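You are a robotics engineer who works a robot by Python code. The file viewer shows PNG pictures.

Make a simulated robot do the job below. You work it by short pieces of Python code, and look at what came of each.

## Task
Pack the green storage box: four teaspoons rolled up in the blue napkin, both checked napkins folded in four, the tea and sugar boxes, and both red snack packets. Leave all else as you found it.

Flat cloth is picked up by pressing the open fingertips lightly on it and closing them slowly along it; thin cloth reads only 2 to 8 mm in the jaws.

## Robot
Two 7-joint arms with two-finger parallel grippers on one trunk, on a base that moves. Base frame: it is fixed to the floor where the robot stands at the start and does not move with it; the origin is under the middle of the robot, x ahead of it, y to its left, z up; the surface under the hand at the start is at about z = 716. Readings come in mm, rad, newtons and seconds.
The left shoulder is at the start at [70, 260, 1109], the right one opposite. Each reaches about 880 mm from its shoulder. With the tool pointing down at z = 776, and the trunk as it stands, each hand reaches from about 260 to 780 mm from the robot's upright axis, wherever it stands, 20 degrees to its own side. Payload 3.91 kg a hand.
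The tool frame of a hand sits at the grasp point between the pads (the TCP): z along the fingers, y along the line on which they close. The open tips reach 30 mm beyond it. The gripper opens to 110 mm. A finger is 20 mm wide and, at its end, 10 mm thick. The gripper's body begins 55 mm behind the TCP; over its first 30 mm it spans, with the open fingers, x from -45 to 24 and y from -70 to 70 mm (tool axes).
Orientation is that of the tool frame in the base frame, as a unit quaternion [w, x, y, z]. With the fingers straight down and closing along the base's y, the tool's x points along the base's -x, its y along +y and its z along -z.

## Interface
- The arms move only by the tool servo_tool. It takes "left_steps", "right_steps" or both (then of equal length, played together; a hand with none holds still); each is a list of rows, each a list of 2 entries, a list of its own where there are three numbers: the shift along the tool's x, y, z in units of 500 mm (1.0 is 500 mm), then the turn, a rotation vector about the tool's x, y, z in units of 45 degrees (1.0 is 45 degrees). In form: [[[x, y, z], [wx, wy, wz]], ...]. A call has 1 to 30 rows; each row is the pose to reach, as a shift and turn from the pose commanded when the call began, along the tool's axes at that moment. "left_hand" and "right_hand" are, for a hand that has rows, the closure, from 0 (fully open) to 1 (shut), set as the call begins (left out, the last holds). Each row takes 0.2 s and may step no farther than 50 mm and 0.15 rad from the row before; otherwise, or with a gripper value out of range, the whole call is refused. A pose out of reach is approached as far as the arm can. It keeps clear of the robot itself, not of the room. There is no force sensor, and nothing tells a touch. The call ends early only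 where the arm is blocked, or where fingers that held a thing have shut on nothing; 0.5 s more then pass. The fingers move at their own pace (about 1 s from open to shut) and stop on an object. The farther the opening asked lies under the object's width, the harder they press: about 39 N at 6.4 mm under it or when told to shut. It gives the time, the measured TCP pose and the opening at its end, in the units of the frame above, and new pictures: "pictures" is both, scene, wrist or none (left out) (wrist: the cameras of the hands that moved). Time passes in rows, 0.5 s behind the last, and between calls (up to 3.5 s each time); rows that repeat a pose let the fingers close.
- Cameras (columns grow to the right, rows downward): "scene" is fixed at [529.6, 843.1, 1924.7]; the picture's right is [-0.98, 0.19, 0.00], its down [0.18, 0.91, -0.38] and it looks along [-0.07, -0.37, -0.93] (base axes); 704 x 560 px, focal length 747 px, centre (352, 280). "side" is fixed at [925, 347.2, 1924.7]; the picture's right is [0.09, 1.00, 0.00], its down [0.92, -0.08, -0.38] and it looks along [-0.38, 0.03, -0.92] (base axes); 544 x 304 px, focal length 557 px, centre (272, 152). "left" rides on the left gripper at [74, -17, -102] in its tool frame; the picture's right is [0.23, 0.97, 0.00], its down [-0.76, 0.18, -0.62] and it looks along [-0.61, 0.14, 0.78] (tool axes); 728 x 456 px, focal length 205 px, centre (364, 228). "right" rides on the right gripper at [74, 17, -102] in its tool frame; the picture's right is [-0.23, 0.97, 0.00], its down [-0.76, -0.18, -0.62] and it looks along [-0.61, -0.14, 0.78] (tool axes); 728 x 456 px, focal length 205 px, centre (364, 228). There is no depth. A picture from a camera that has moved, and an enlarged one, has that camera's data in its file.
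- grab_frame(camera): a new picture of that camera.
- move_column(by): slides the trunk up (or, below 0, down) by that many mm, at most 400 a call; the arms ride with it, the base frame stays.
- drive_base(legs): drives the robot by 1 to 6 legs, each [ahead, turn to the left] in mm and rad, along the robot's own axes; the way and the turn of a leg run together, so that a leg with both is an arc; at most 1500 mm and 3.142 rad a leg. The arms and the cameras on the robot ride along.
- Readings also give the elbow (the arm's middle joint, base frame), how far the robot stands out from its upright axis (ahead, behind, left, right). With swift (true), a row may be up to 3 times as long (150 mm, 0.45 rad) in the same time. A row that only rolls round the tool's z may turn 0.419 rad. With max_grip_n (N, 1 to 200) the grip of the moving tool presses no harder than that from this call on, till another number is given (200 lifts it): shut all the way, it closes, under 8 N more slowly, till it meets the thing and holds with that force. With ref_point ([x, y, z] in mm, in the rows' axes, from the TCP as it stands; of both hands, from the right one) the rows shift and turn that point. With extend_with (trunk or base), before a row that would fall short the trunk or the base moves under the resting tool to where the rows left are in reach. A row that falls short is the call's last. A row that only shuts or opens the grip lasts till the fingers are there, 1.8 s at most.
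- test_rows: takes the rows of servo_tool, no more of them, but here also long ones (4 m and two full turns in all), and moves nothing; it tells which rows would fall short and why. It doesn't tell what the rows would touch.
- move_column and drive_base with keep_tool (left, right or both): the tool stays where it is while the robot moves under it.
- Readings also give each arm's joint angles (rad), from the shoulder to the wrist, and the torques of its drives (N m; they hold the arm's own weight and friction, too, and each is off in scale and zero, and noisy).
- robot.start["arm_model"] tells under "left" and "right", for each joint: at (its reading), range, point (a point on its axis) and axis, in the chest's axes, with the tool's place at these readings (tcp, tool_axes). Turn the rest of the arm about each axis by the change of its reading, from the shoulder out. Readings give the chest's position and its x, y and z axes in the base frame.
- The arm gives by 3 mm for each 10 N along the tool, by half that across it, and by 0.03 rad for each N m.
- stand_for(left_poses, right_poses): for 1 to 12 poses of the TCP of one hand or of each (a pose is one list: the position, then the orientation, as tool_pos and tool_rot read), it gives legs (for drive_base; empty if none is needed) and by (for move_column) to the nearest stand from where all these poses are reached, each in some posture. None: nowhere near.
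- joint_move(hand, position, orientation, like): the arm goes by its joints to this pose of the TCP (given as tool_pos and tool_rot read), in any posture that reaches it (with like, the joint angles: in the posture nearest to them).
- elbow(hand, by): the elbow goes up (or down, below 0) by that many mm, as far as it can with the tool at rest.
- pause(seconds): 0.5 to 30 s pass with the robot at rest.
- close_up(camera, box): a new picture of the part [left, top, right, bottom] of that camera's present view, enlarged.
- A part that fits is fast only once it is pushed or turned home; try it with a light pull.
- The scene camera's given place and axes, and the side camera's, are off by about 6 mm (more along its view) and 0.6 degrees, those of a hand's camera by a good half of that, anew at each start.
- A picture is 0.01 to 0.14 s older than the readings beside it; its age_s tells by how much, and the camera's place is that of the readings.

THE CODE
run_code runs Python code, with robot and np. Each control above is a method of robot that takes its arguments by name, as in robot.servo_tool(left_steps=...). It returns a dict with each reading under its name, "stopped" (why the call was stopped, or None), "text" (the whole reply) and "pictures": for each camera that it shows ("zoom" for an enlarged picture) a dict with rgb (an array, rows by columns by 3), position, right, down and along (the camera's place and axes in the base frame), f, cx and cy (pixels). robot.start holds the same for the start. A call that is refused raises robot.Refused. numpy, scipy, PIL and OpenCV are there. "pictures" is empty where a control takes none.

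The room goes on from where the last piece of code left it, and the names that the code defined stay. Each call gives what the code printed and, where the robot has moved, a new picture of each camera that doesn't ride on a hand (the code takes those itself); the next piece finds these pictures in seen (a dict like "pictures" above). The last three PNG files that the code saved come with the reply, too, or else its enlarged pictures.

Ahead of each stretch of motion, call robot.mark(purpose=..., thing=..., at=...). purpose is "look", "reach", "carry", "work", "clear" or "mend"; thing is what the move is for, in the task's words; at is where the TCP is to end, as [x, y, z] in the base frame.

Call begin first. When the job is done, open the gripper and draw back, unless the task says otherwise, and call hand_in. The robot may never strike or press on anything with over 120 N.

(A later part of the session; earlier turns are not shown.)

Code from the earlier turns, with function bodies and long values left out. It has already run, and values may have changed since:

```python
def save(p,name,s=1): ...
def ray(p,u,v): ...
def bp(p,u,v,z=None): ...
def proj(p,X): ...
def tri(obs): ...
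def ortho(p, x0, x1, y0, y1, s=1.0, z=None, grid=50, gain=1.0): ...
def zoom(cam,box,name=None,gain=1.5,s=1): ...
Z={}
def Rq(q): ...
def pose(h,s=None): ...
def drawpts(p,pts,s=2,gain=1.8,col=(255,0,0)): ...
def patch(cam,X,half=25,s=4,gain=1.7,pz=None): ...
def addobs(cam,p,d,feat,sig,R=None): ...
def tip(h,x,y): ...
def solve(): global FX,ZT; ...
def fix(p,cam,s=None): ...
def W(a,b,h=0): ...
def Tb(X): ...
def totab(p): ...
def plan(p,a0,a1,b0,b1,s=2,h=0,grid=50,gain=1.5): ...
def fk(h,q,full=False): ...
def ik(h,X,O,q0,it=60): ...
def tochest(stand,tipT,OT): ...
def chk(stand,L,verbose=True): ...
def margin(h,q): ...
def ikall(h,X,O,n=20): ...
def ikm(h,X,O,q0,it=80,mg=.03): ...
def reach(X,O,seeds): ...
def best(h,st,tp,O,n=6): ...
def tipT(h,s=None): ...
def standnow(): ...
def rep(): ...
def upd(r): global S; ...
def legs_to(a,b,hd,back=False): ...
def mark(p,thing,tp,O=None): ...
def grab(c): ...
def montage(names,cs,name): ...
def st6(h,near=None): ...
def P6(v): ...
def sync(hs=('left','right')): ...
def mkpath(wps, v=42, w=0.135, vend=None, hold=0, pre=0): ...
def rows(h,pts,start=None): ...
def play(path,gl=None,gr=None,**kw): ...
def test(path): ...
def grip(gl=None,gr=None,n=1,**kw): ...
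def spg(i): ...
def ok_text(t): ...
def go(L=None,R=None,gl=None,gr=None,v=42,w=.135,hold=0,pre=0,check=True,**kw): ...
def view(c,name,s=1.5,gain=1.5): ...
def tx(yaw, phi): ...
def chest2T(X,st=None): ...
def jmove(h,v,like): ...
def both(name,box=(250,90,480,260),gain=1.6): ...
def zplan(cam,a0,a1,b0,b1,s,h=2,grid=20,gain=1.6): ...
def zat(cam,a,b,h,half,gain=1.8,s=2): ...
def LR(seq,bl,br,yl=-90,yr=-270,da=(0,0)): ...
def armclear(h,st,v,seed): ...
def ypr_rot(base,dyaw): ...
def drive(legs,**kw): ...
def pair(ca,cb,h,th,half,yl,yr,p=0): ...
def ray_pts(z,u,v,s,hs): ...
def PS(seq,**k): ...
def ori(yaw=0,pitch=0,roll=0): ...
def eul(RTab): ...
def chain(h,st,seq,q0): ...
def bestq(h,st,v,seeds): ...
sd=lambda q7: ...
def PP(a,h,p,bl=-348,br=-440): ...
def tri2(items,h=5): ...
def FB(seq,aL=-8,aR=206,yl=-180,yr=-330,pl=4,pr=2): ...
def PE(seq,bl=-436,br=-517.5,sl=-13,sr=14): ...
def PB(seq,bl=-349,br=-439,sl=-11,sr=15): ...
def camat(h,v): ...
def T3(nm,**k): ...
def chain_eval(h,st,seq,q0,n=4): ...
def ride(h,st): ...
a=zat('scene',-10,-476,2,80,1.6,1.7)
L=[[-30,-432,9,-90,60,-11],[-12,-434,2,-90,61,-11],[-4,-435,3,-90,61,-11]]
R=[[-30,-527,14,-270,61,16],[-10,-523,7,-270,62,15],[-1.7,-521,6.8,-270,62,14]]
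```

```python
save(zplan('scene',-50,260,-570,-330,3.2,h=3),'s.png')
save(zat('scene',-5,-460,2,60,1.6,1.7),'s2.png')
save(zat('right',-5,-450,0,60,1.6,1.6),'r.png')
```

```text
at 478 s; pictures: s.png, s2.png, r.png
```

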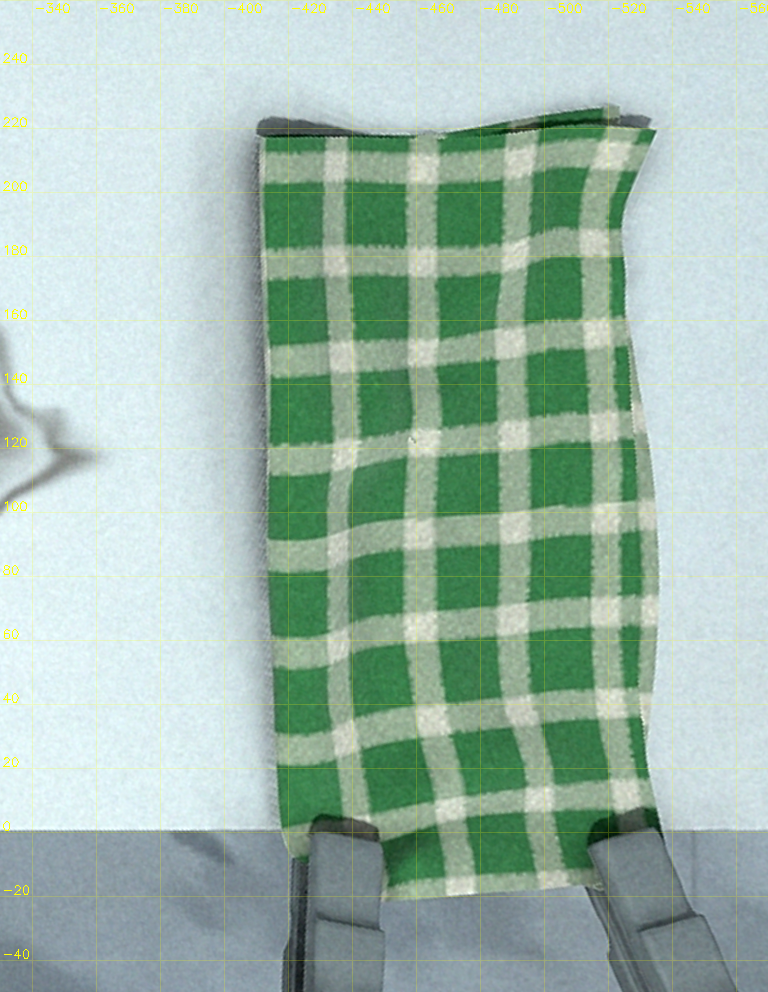

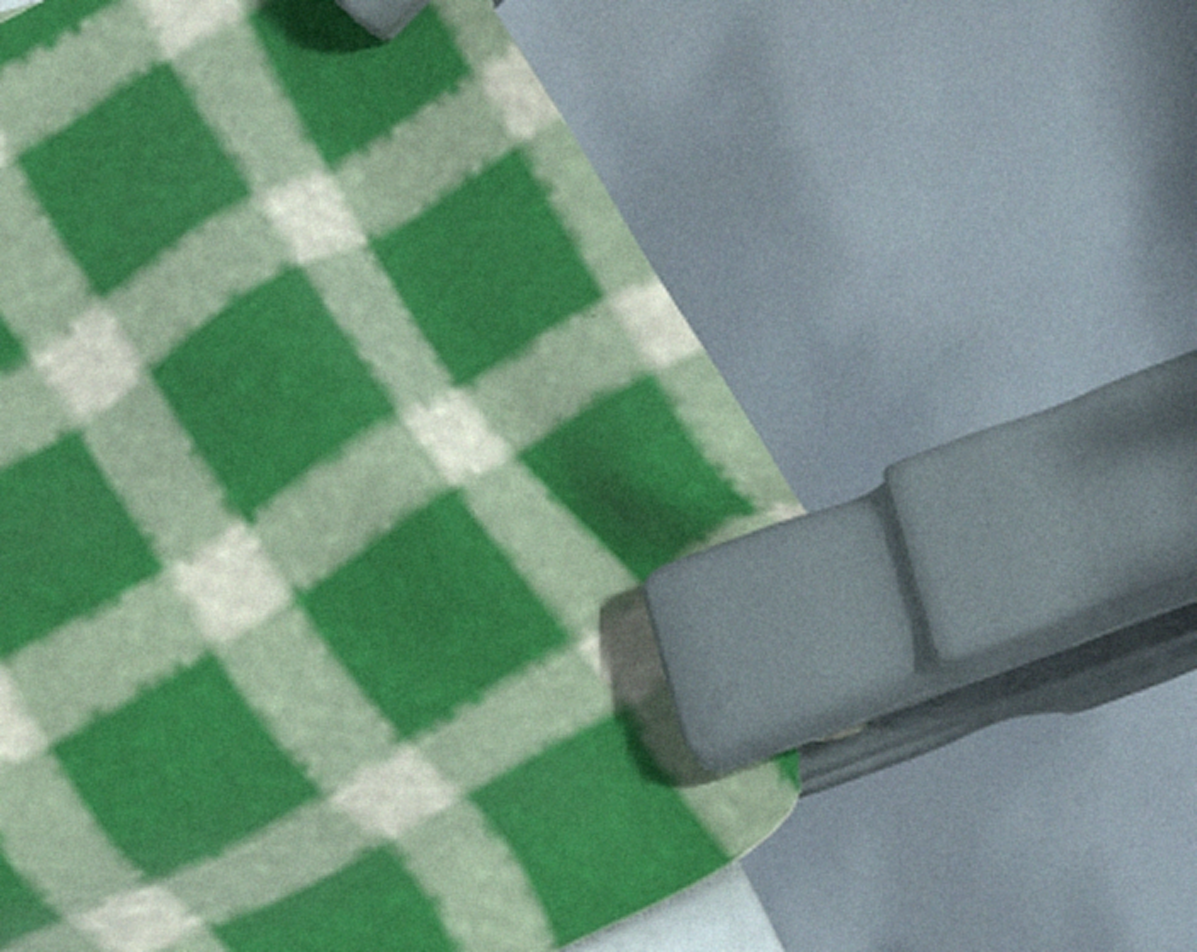

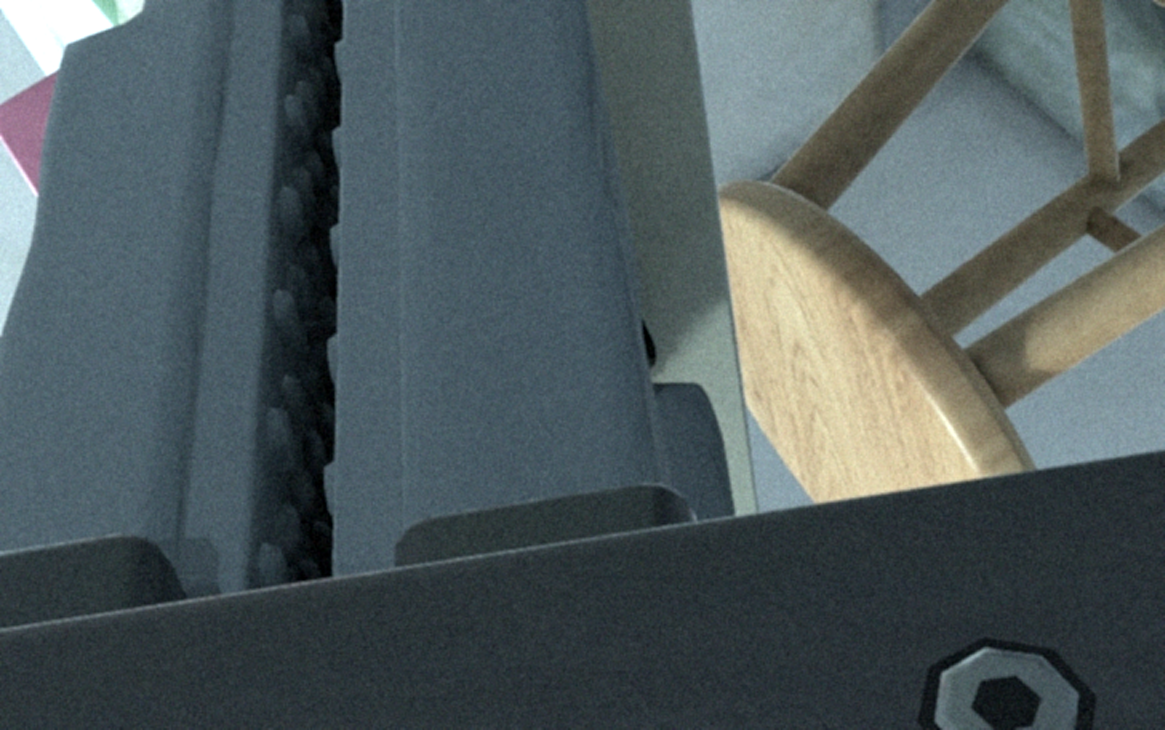

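```python
mark('mend','green checked napkin',(-4,-435,3),ori(-90,61,-11))
grip(gl=58); rep()
a=zat('left',-8,-432,-5,45,1.8,1.6); zl=Z['left']; save(a,'l.png')
a=zat('scene',-8,-440,-5,50,1.6,1.7); zs=Z['scene']; save(a,'s.png')
```

```text
t 479.0 stopped None stand [-573.1 -594.2    6.2  921.1]
  left tip [  -4.6 -435.1    2.2] ypr [-90.1  60.7 -11.3] gap 57.7 cmd-meas [ 0.5 -0.1  0.7] q [ 1.74  0.48 -1.92  2.24 -0.94 -1.09  1.3 ]
  right tip [  -1.8 -520.5    6.4] ypr [90.3 62.  14.2] gap 2.3 cmd-meas [ 0.1 -0.4  0.5] q [ 2.04 -0.3  -2.27  2.04 -1.3  -0.85  2.44]
at 479 s; pictures: scene, side, l.png, s.png
```

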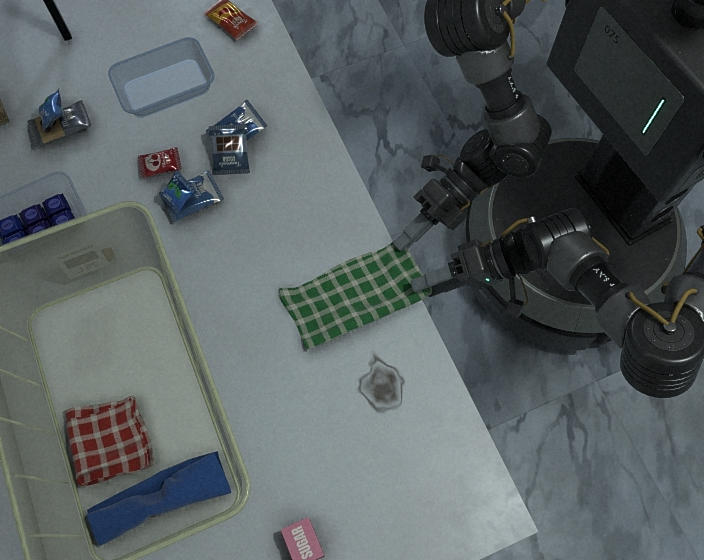

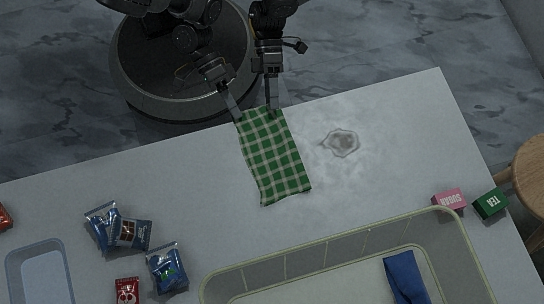

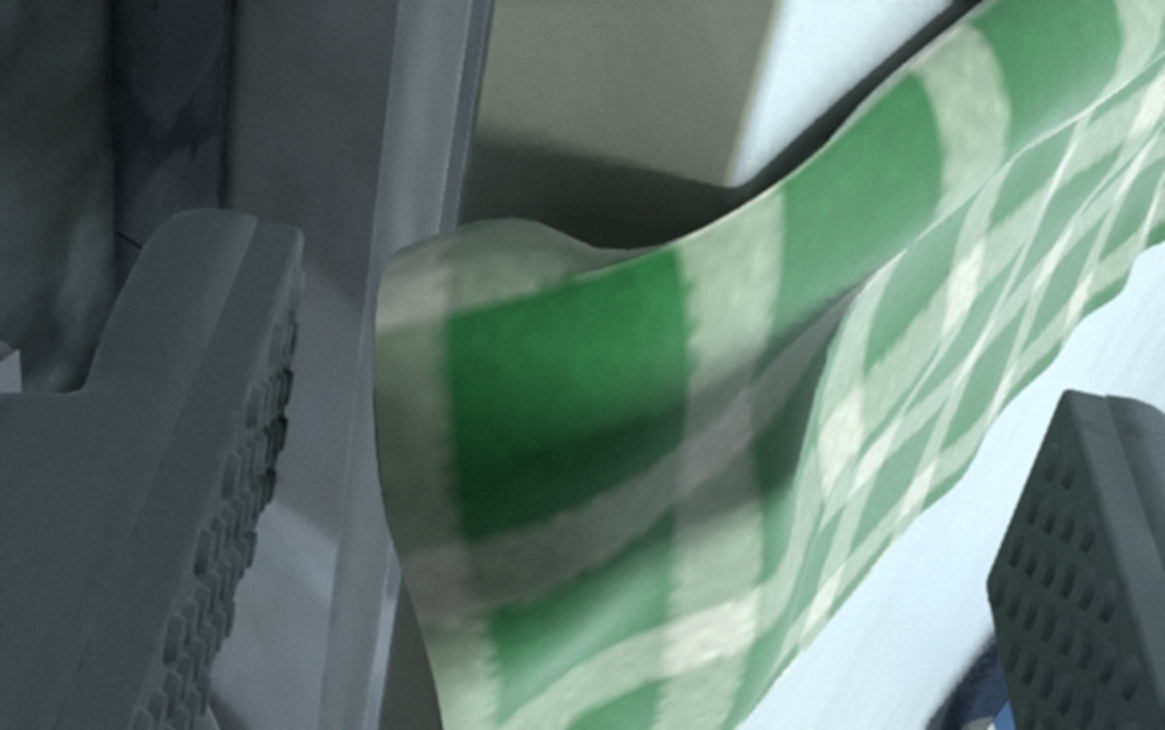

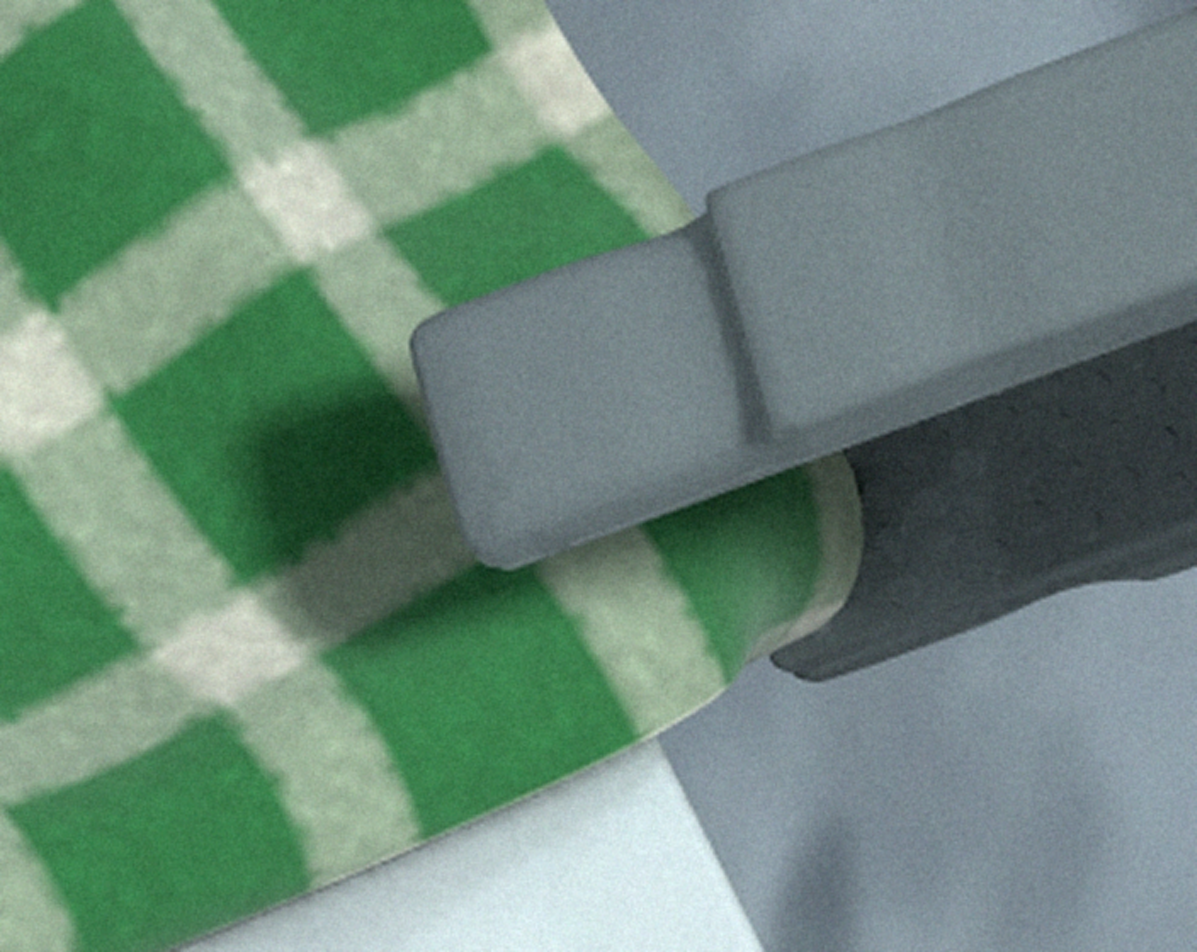

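```python
T3('end',l=(378,310),s=(850,590))
go(L=[[-2,-434,-4.5,-90,61,-11],[9,-434,-4.5,-90,61,-11],[5,-434,9.5,-90,61,-11],[3.5,-434,18.5,-90,61,-11],[5,-434,28,-90,61,-11]],v=11); rep()
a=zat('left',-10,-432,3,45,1.8,1.6); save(a,'l.png')
a=zat('scene',-8,-440,0,50,1.6,1.7); save(a,'s.png')
```

```text
end [ -23.3 -424.8  -14.3] [1.5 1.5]
t 480.7 stopped None stand [-573.1 -594.2    6.2  921.1]
  left tip [   4.3 -434.8   26.8] ypr [-90.1  60.5 -11.4] gap 57.7 cmd-meas [0.6 0.6 1. ] q [ 1.78  0.48 -1.88  2.23 -0.99 -1.02  1.34]
  right tip [  -1.8 -520.5    6.4] ypr [90.3 62.  14.2] gap 2.3 cmd-meas [ 0.1 -0.4  0.5] q [ 2.04 -0.3  -2.27  2.04 -1.3  -0.85  2.44]
at 481 s; pictures: scene, side, l.png, s.png
```

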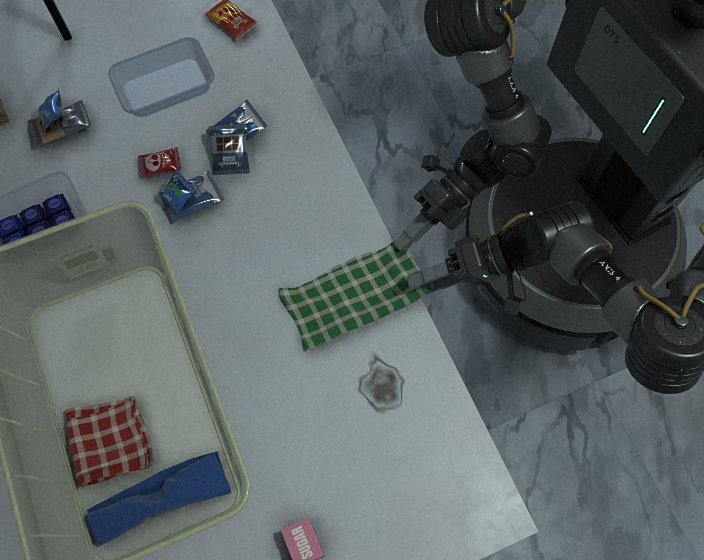

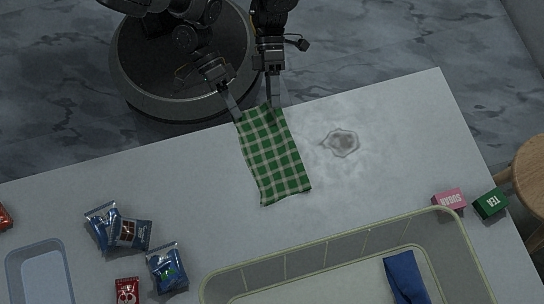

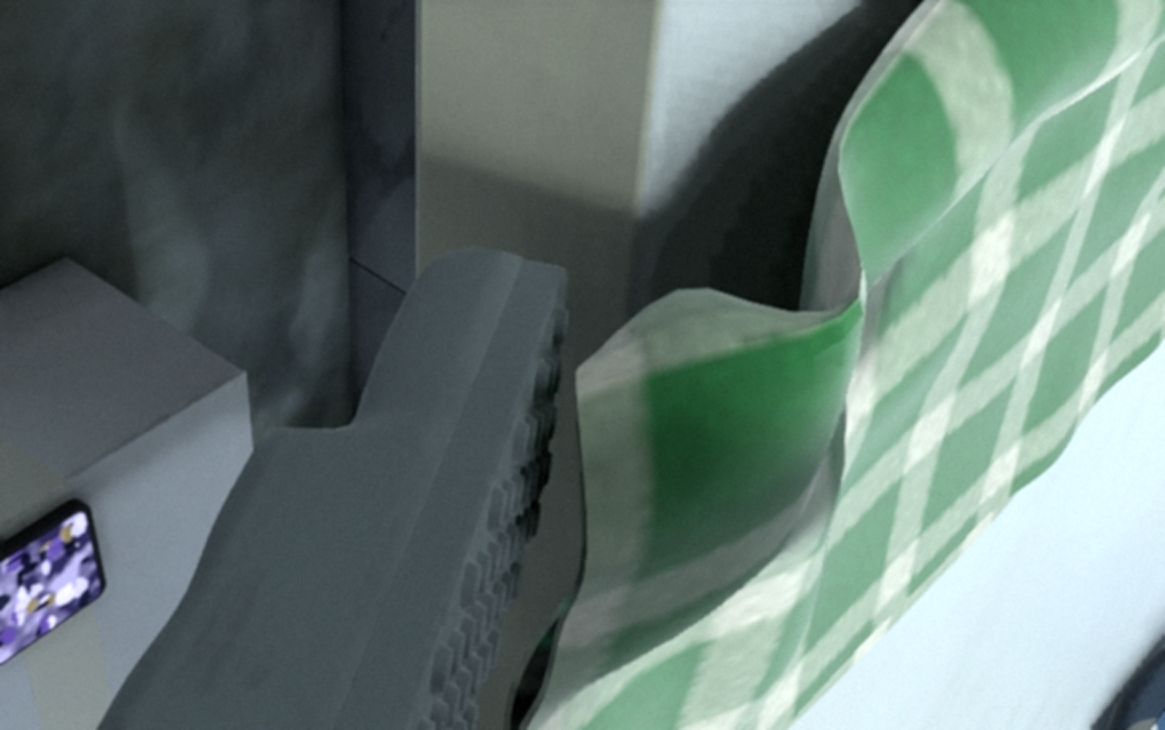

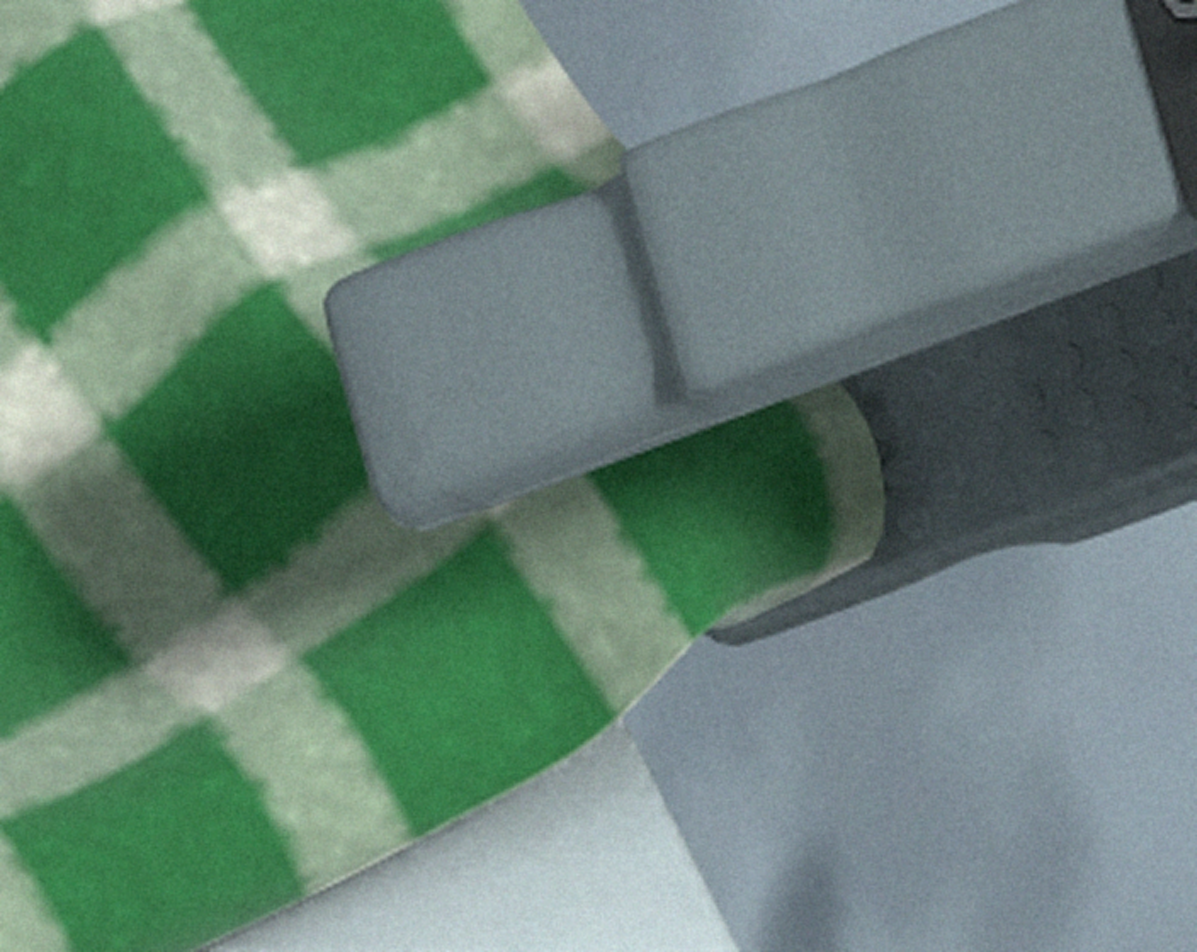

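```python
go(L=[[-3,-433.5,27,-90,61,-11]],v=8)
save(zat('left',-14,-432,3,45,1.8,1.6),'l0.png')
go(L=[[-14,-433.5,7,-90,61,-11]],v=14,gl=14,max_grip_n=200); rep()
save(zat('left',-14,-432,3,45,1.8,1.6),'l.png')
```

```text
t 482.6 stopped None stand [-573.1 -594.3    6.2  921.1]
  left tip [ -15.2 -434.2    6.1] ypr [-90.   60.6 -11.3] gap 14.2 cmd-meas [1.1 0.5 0.8] q [ 1.76  0.45 -1.92  2.28 -1.05 -1.1   1.45]
  right tip [  -1.8 -520.7    6.5] ypr [90.2 62.2 14.1] gap 2.3 cmd-meas [ 0.1 -0.3  0.4] q [ 2.04 -0.3  -2.27  2.04 -1.3  -0.85  2.44]
at 483 s; pictures: scene, side, l0.png, l.png
```

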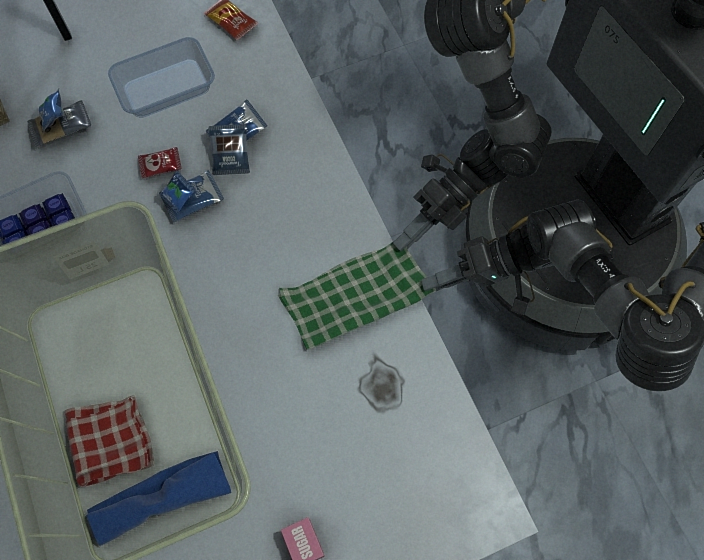

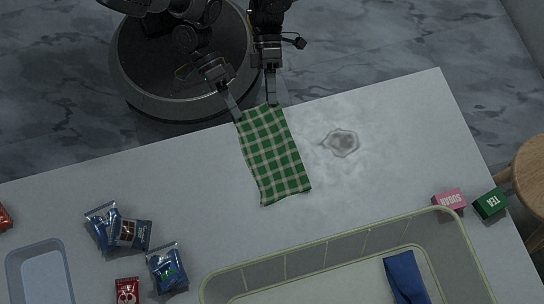

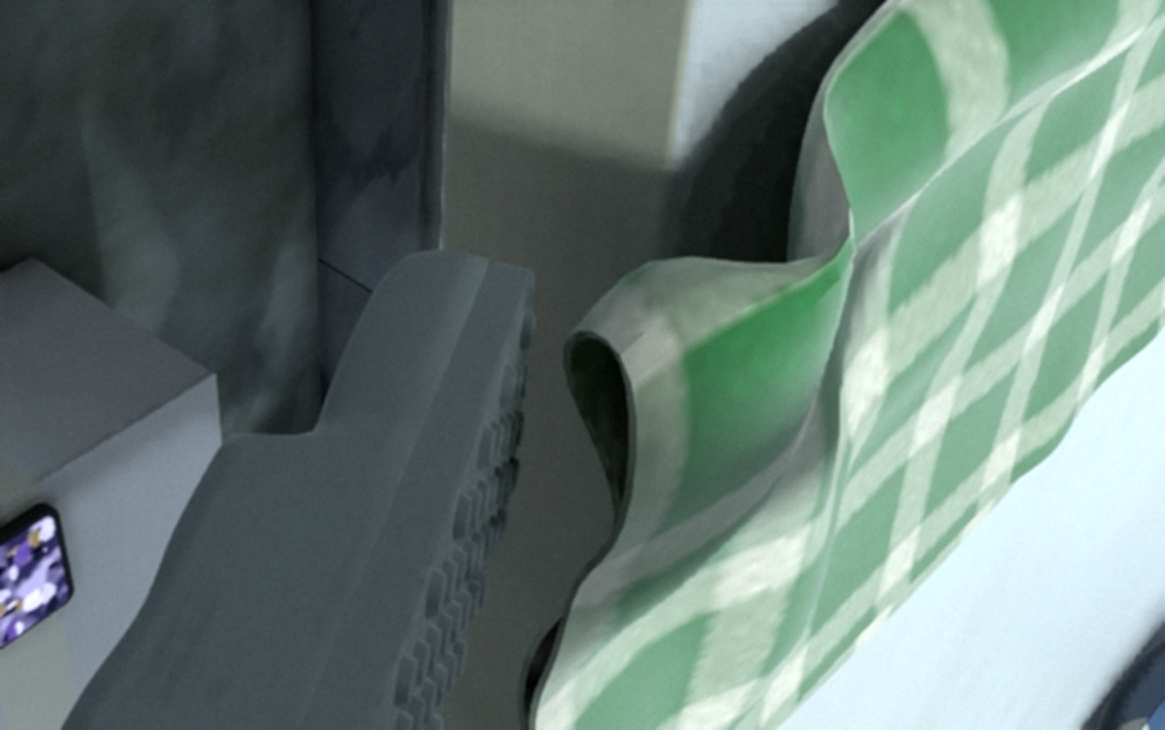

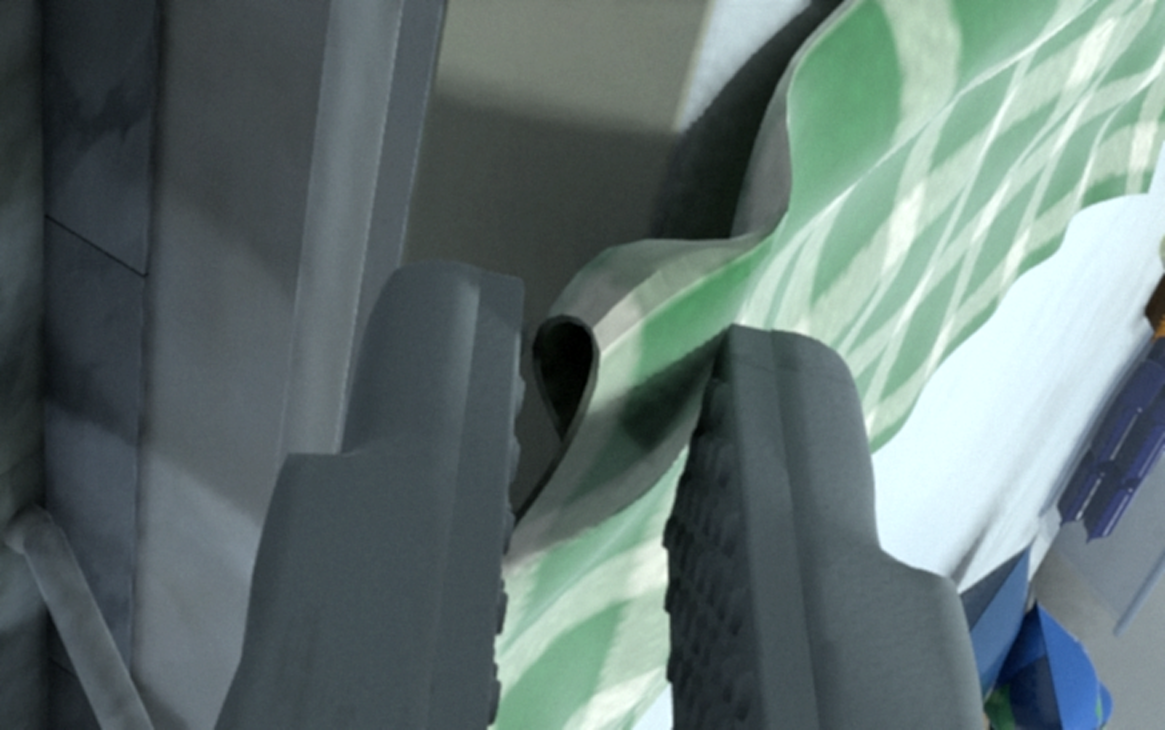

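```python
a=zat('left',-14,-432,3,30,1.8,1.6); zl=Z['left']; save(a,'l.png')
a=zat('scene',-14,-440,3,45,1.6,1.7); zs=Z['scene']; save(a,'s.png')
a=zat('side',-14,-440,3,55,1.6,2.2); zd=Z['side']; save(a,'d.png')
```

```text
at 483 s; pictures: l.png, s.png, d.png
```

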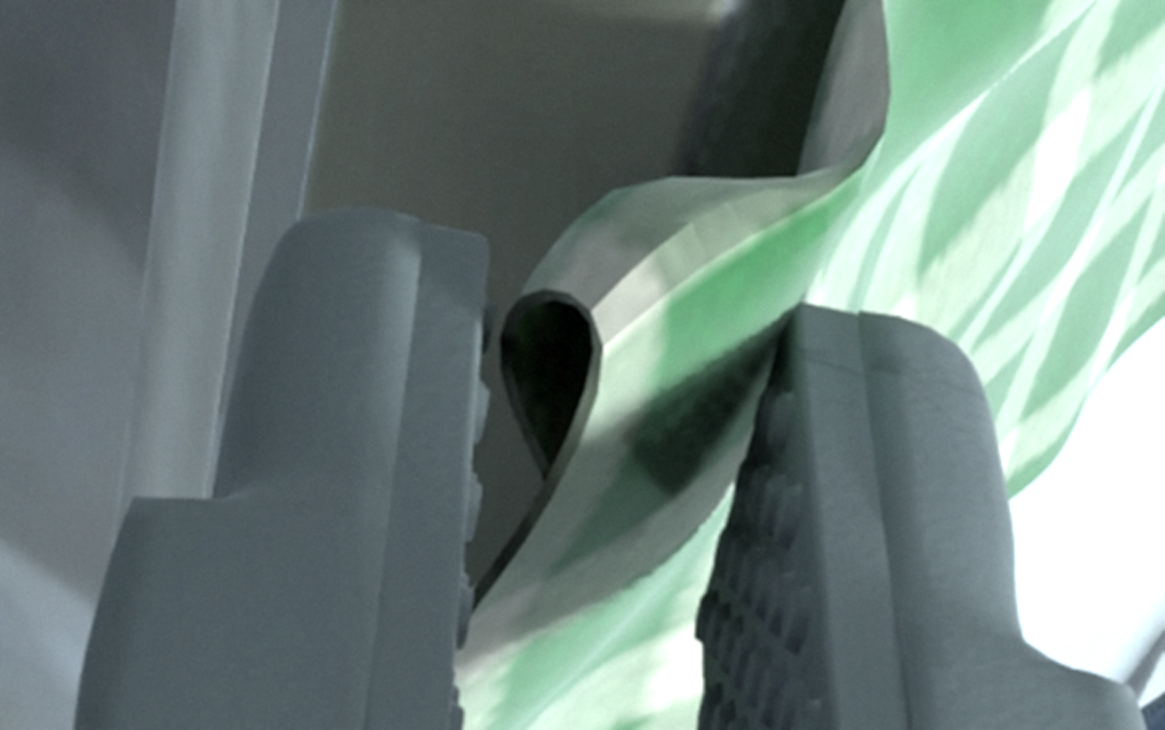

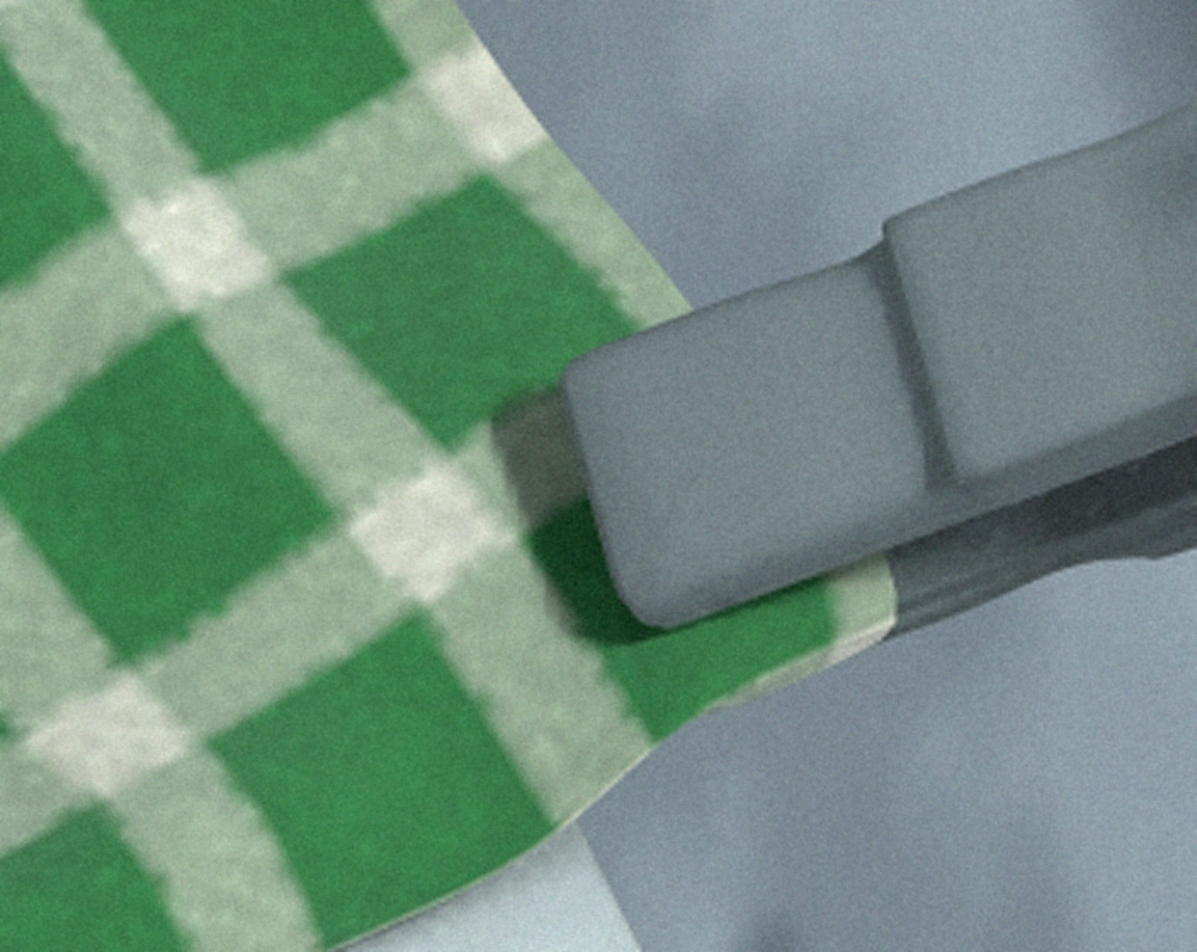

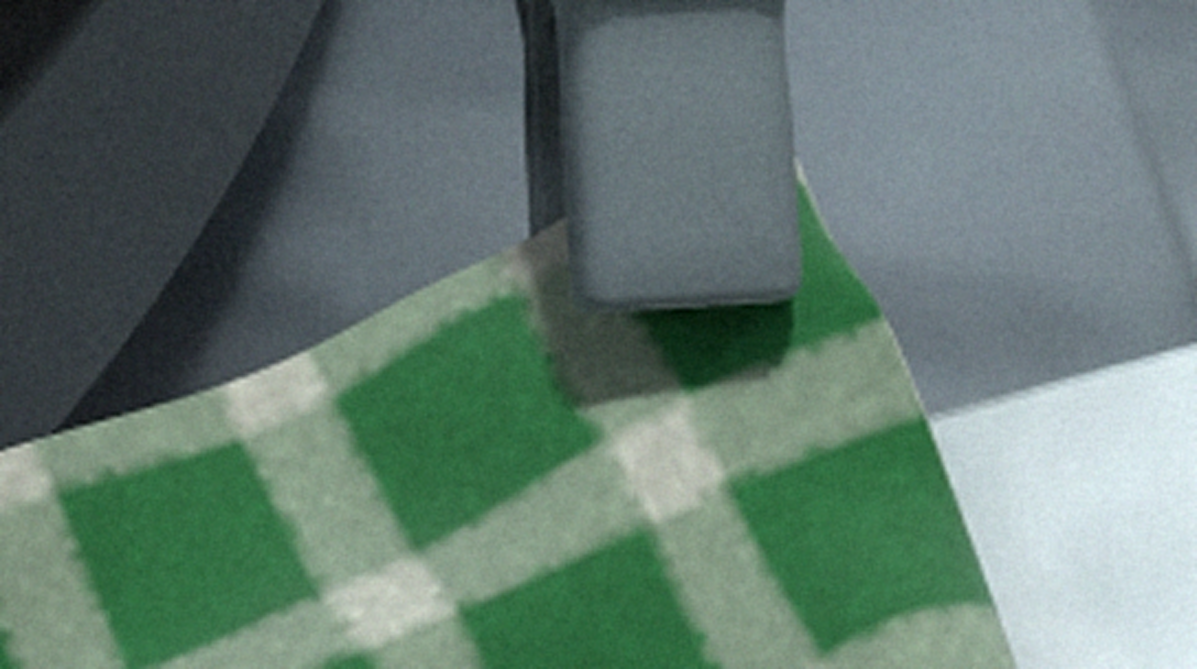

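```python
grip(gl=0,max_grip_n=14); rep()
save(zat('left',-14,-432,6,35,1.8,1.6),'l.png')
save(zplan('scene',-50,260,-570,-330,3.2,h=3),'s.png')
```

```text
t 483.6 stopped None stand [-573.  -594.3    6.2  921.1]
  left tip [ -14.9 -433.7    5.8] ypr [-90.3  60.7 -11. ] gap 2.0 cmd-meas [0.8 0.2 1.1] q [ 1.76  0.44 -1.93  2.28 -1.06 -1.11  1.46]
  right tip [  -1.7 -520.6    6.4] ypr [90.3 62.  14.2] gap 2.3 cmd-meas [ 0.  -0.3  0.5] q [ 2.04 -0.3  -2.27  2.04 -1.3  -0.85  2.44]
at 484 s; pictures: scene, side, l.png, s.png
```

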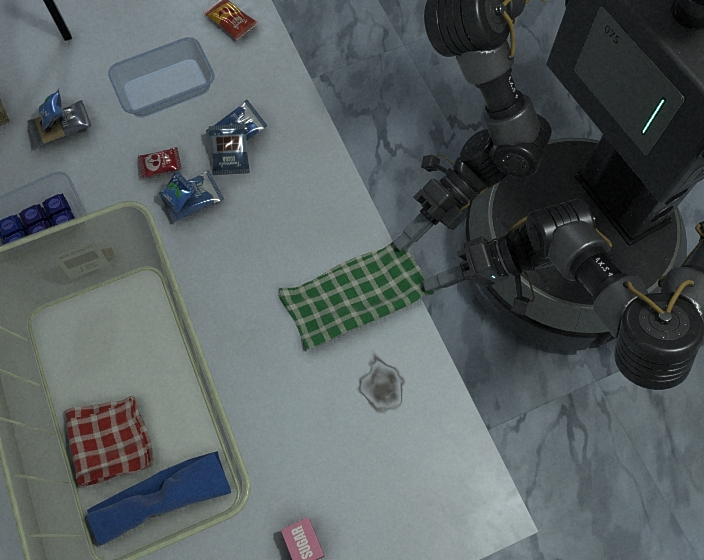

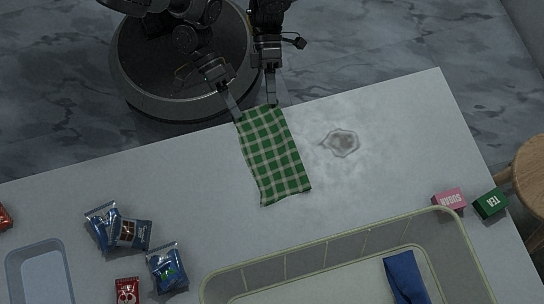

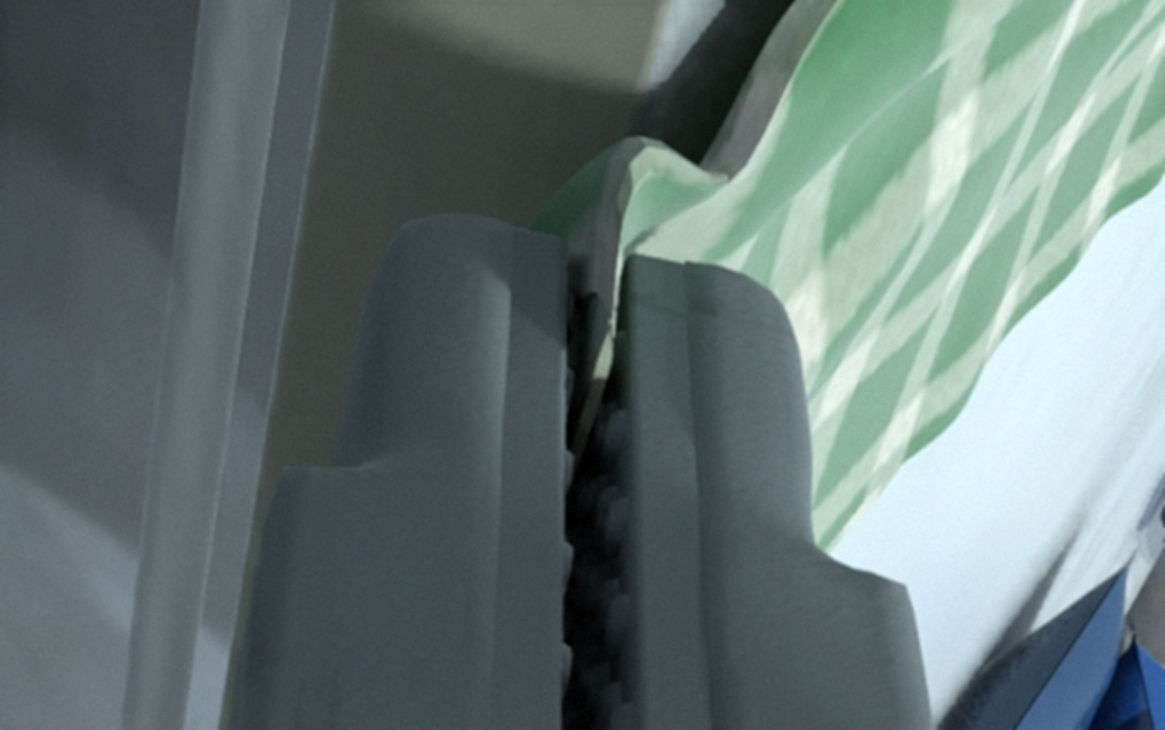

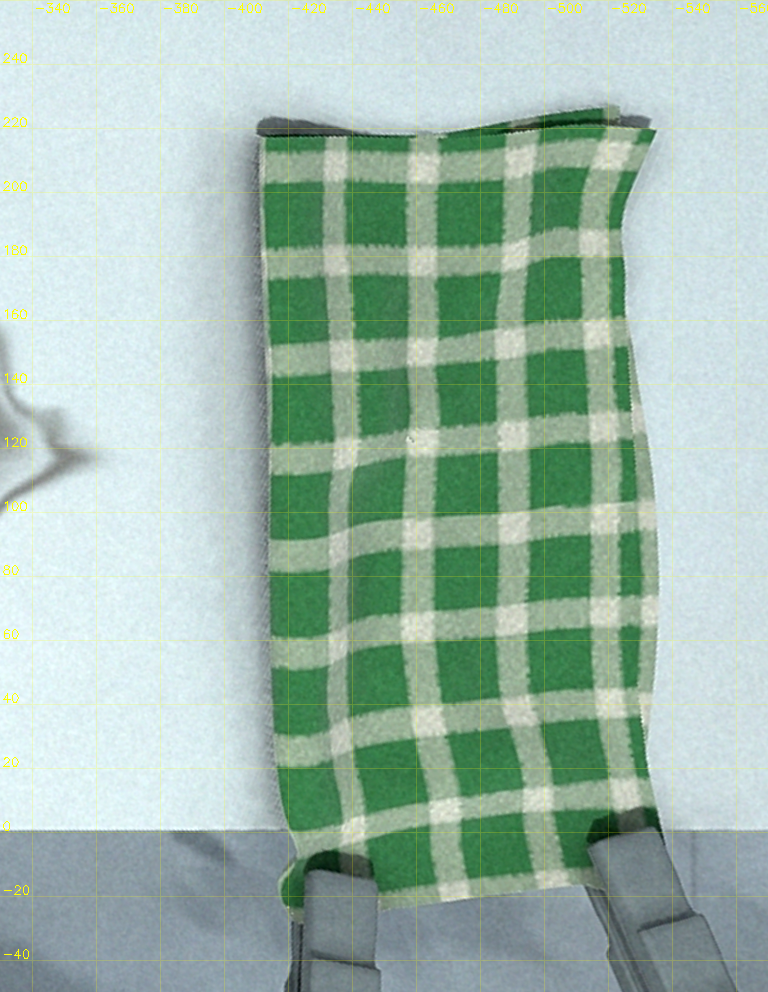

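```python
sq=[(-45,62,50,-2),(-88,150,30,-7),(-92,205,16,-11),(-48,172,8,-12),(-25,150,8,-12),(25,118,10,-12),(88,88,14,-12),(140,70,19,-12)]
d=PE(sq,-434,-521.5,-16,9)
d['L'][0][0]-=6; d['L'][0][5]=-13; d['R'][0][5]=12
for v in d['L'][1:]: v[2]+=1.5
mark('work','green checked napkin',(140,-490,70))
go(**d,check='only')
go(L=d['L'][:4],R=d['R'][:4],v=[30,36,32,30]); rep()
save(zat('side',-40,-490,80,190,1.8,2.2),'d.png'); view('left','l.png',1.5,1.5); view('right','r.png',1.5,1.5)
```

```text
14 every row is in reach
t 486.3 stopped None stand [-573.  -594.5    6.2  920.4]
  left tip [ -48.1 -446.4  172.7] ypr [-90.3   7.7 -16. ] gap 2.0 cmd-meas [-0.1  0.3  0.8] q [ 2.24  0.38 -1.8   1.65 -1.2   0.59  1.28]
  right tip [ -48.4 -533.6  171.2] ypr [90.2  8.2  9.2] gap 2.3 cmd-meas [0.5 0.2 0.8] q [ 2.31  0.06 -1.86  1.53 -1.17  0.6   1.65]
at 489 s; pictures: scene, side, d.png, l.png, r.png
```

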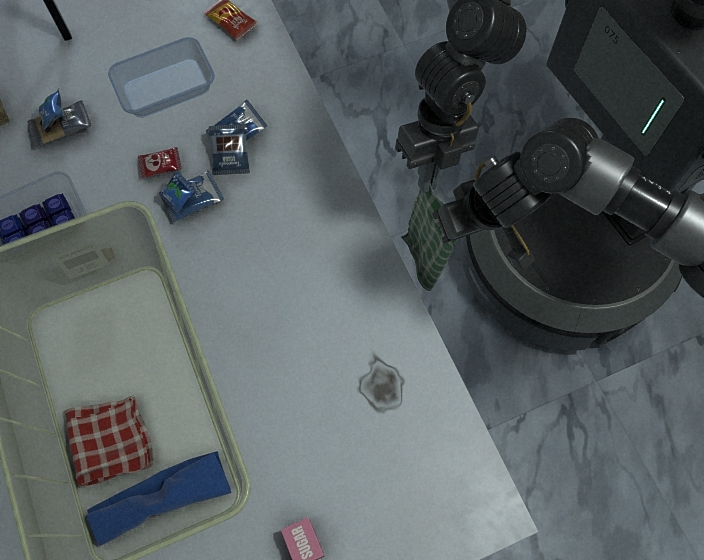

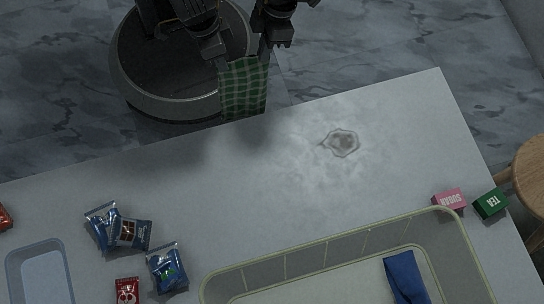

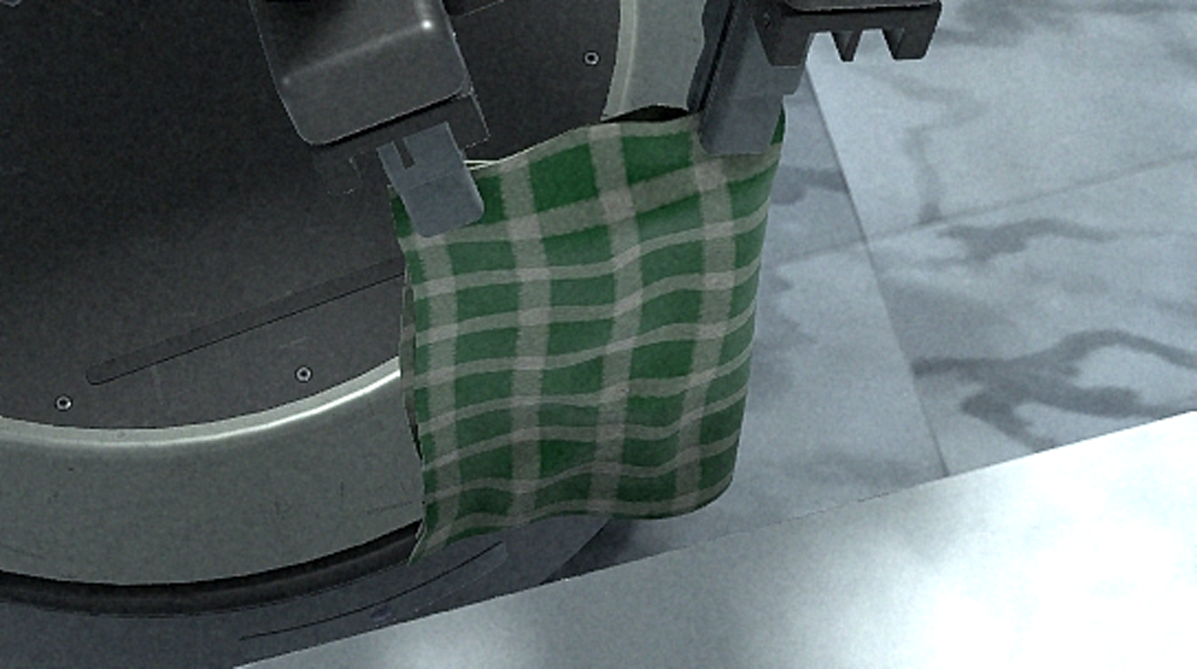

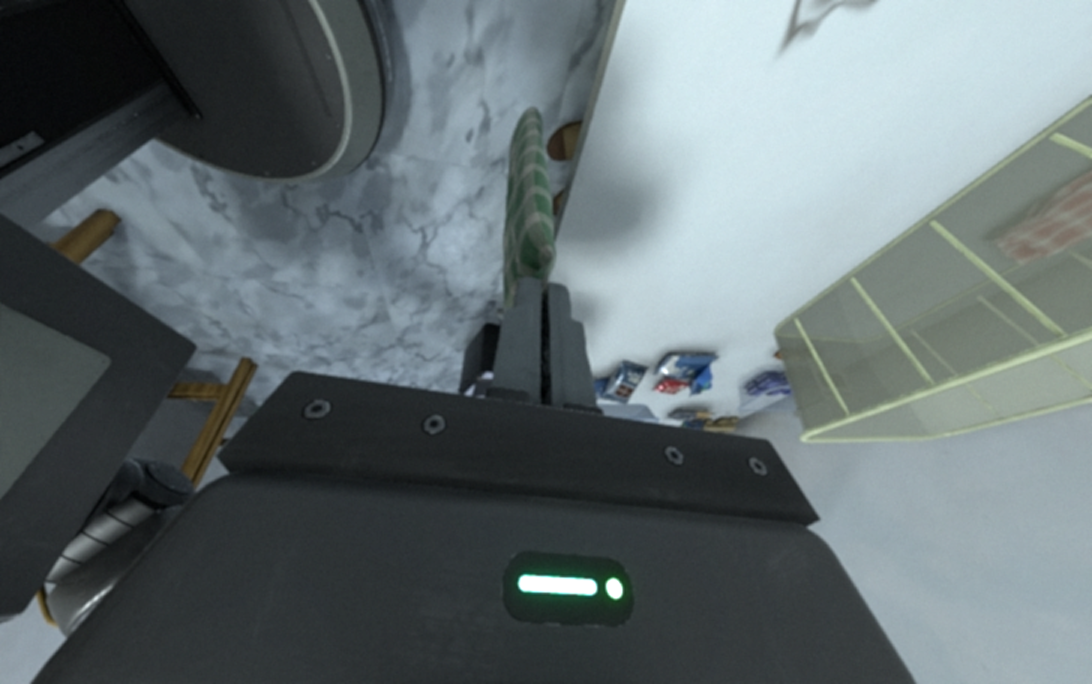

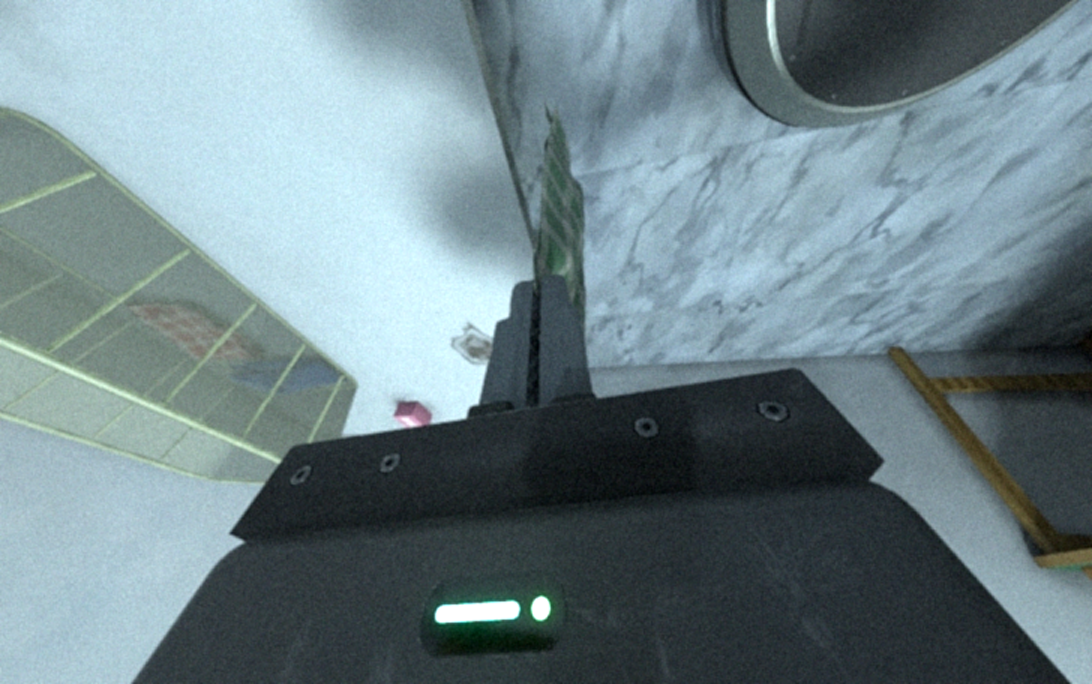

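```python
sq=[(-25,150,8,-12),(25,118,10,-12),(88,90,14,-12),(146,76,19,-12)]
d=PE(sq,-434,-521.5,-16,9)
for v in d['L']: v[2]+=1.5
go(**d,v=30); rep()
save(zplan('side',-60,200,-600,-380,3.6,h=2),'d.png')
save(zplan('scene',-60,200,-600,-380,3.6,h=2),'s.png')
view('left','l.png',1.5,1.5)
```

```text
t 491.1 stopped None stand [-573.2 -594.2    6.2  920.6]
  left tip [ 145.3 -446.6   76.1] ypr [-90.4  18.9 -16. ] gap 2.0 cmd-meas [0.7 0.6 1.4] q [ 1.97  0.11 -2.05  0.96 -0.95  0.53  0.9 ]
  right tip [ 145.3 -533.3   75.8] ypr [90.2 19.1  9.1] gap 2.3 cmd-meas [ 0.7 -0.2  0.2] q [ 2.03 -0.13 -2.21  0.91 -0.97  0.52  1.27]
at 492 s; pictures: scene, side, d.png, s.png, l.png
```

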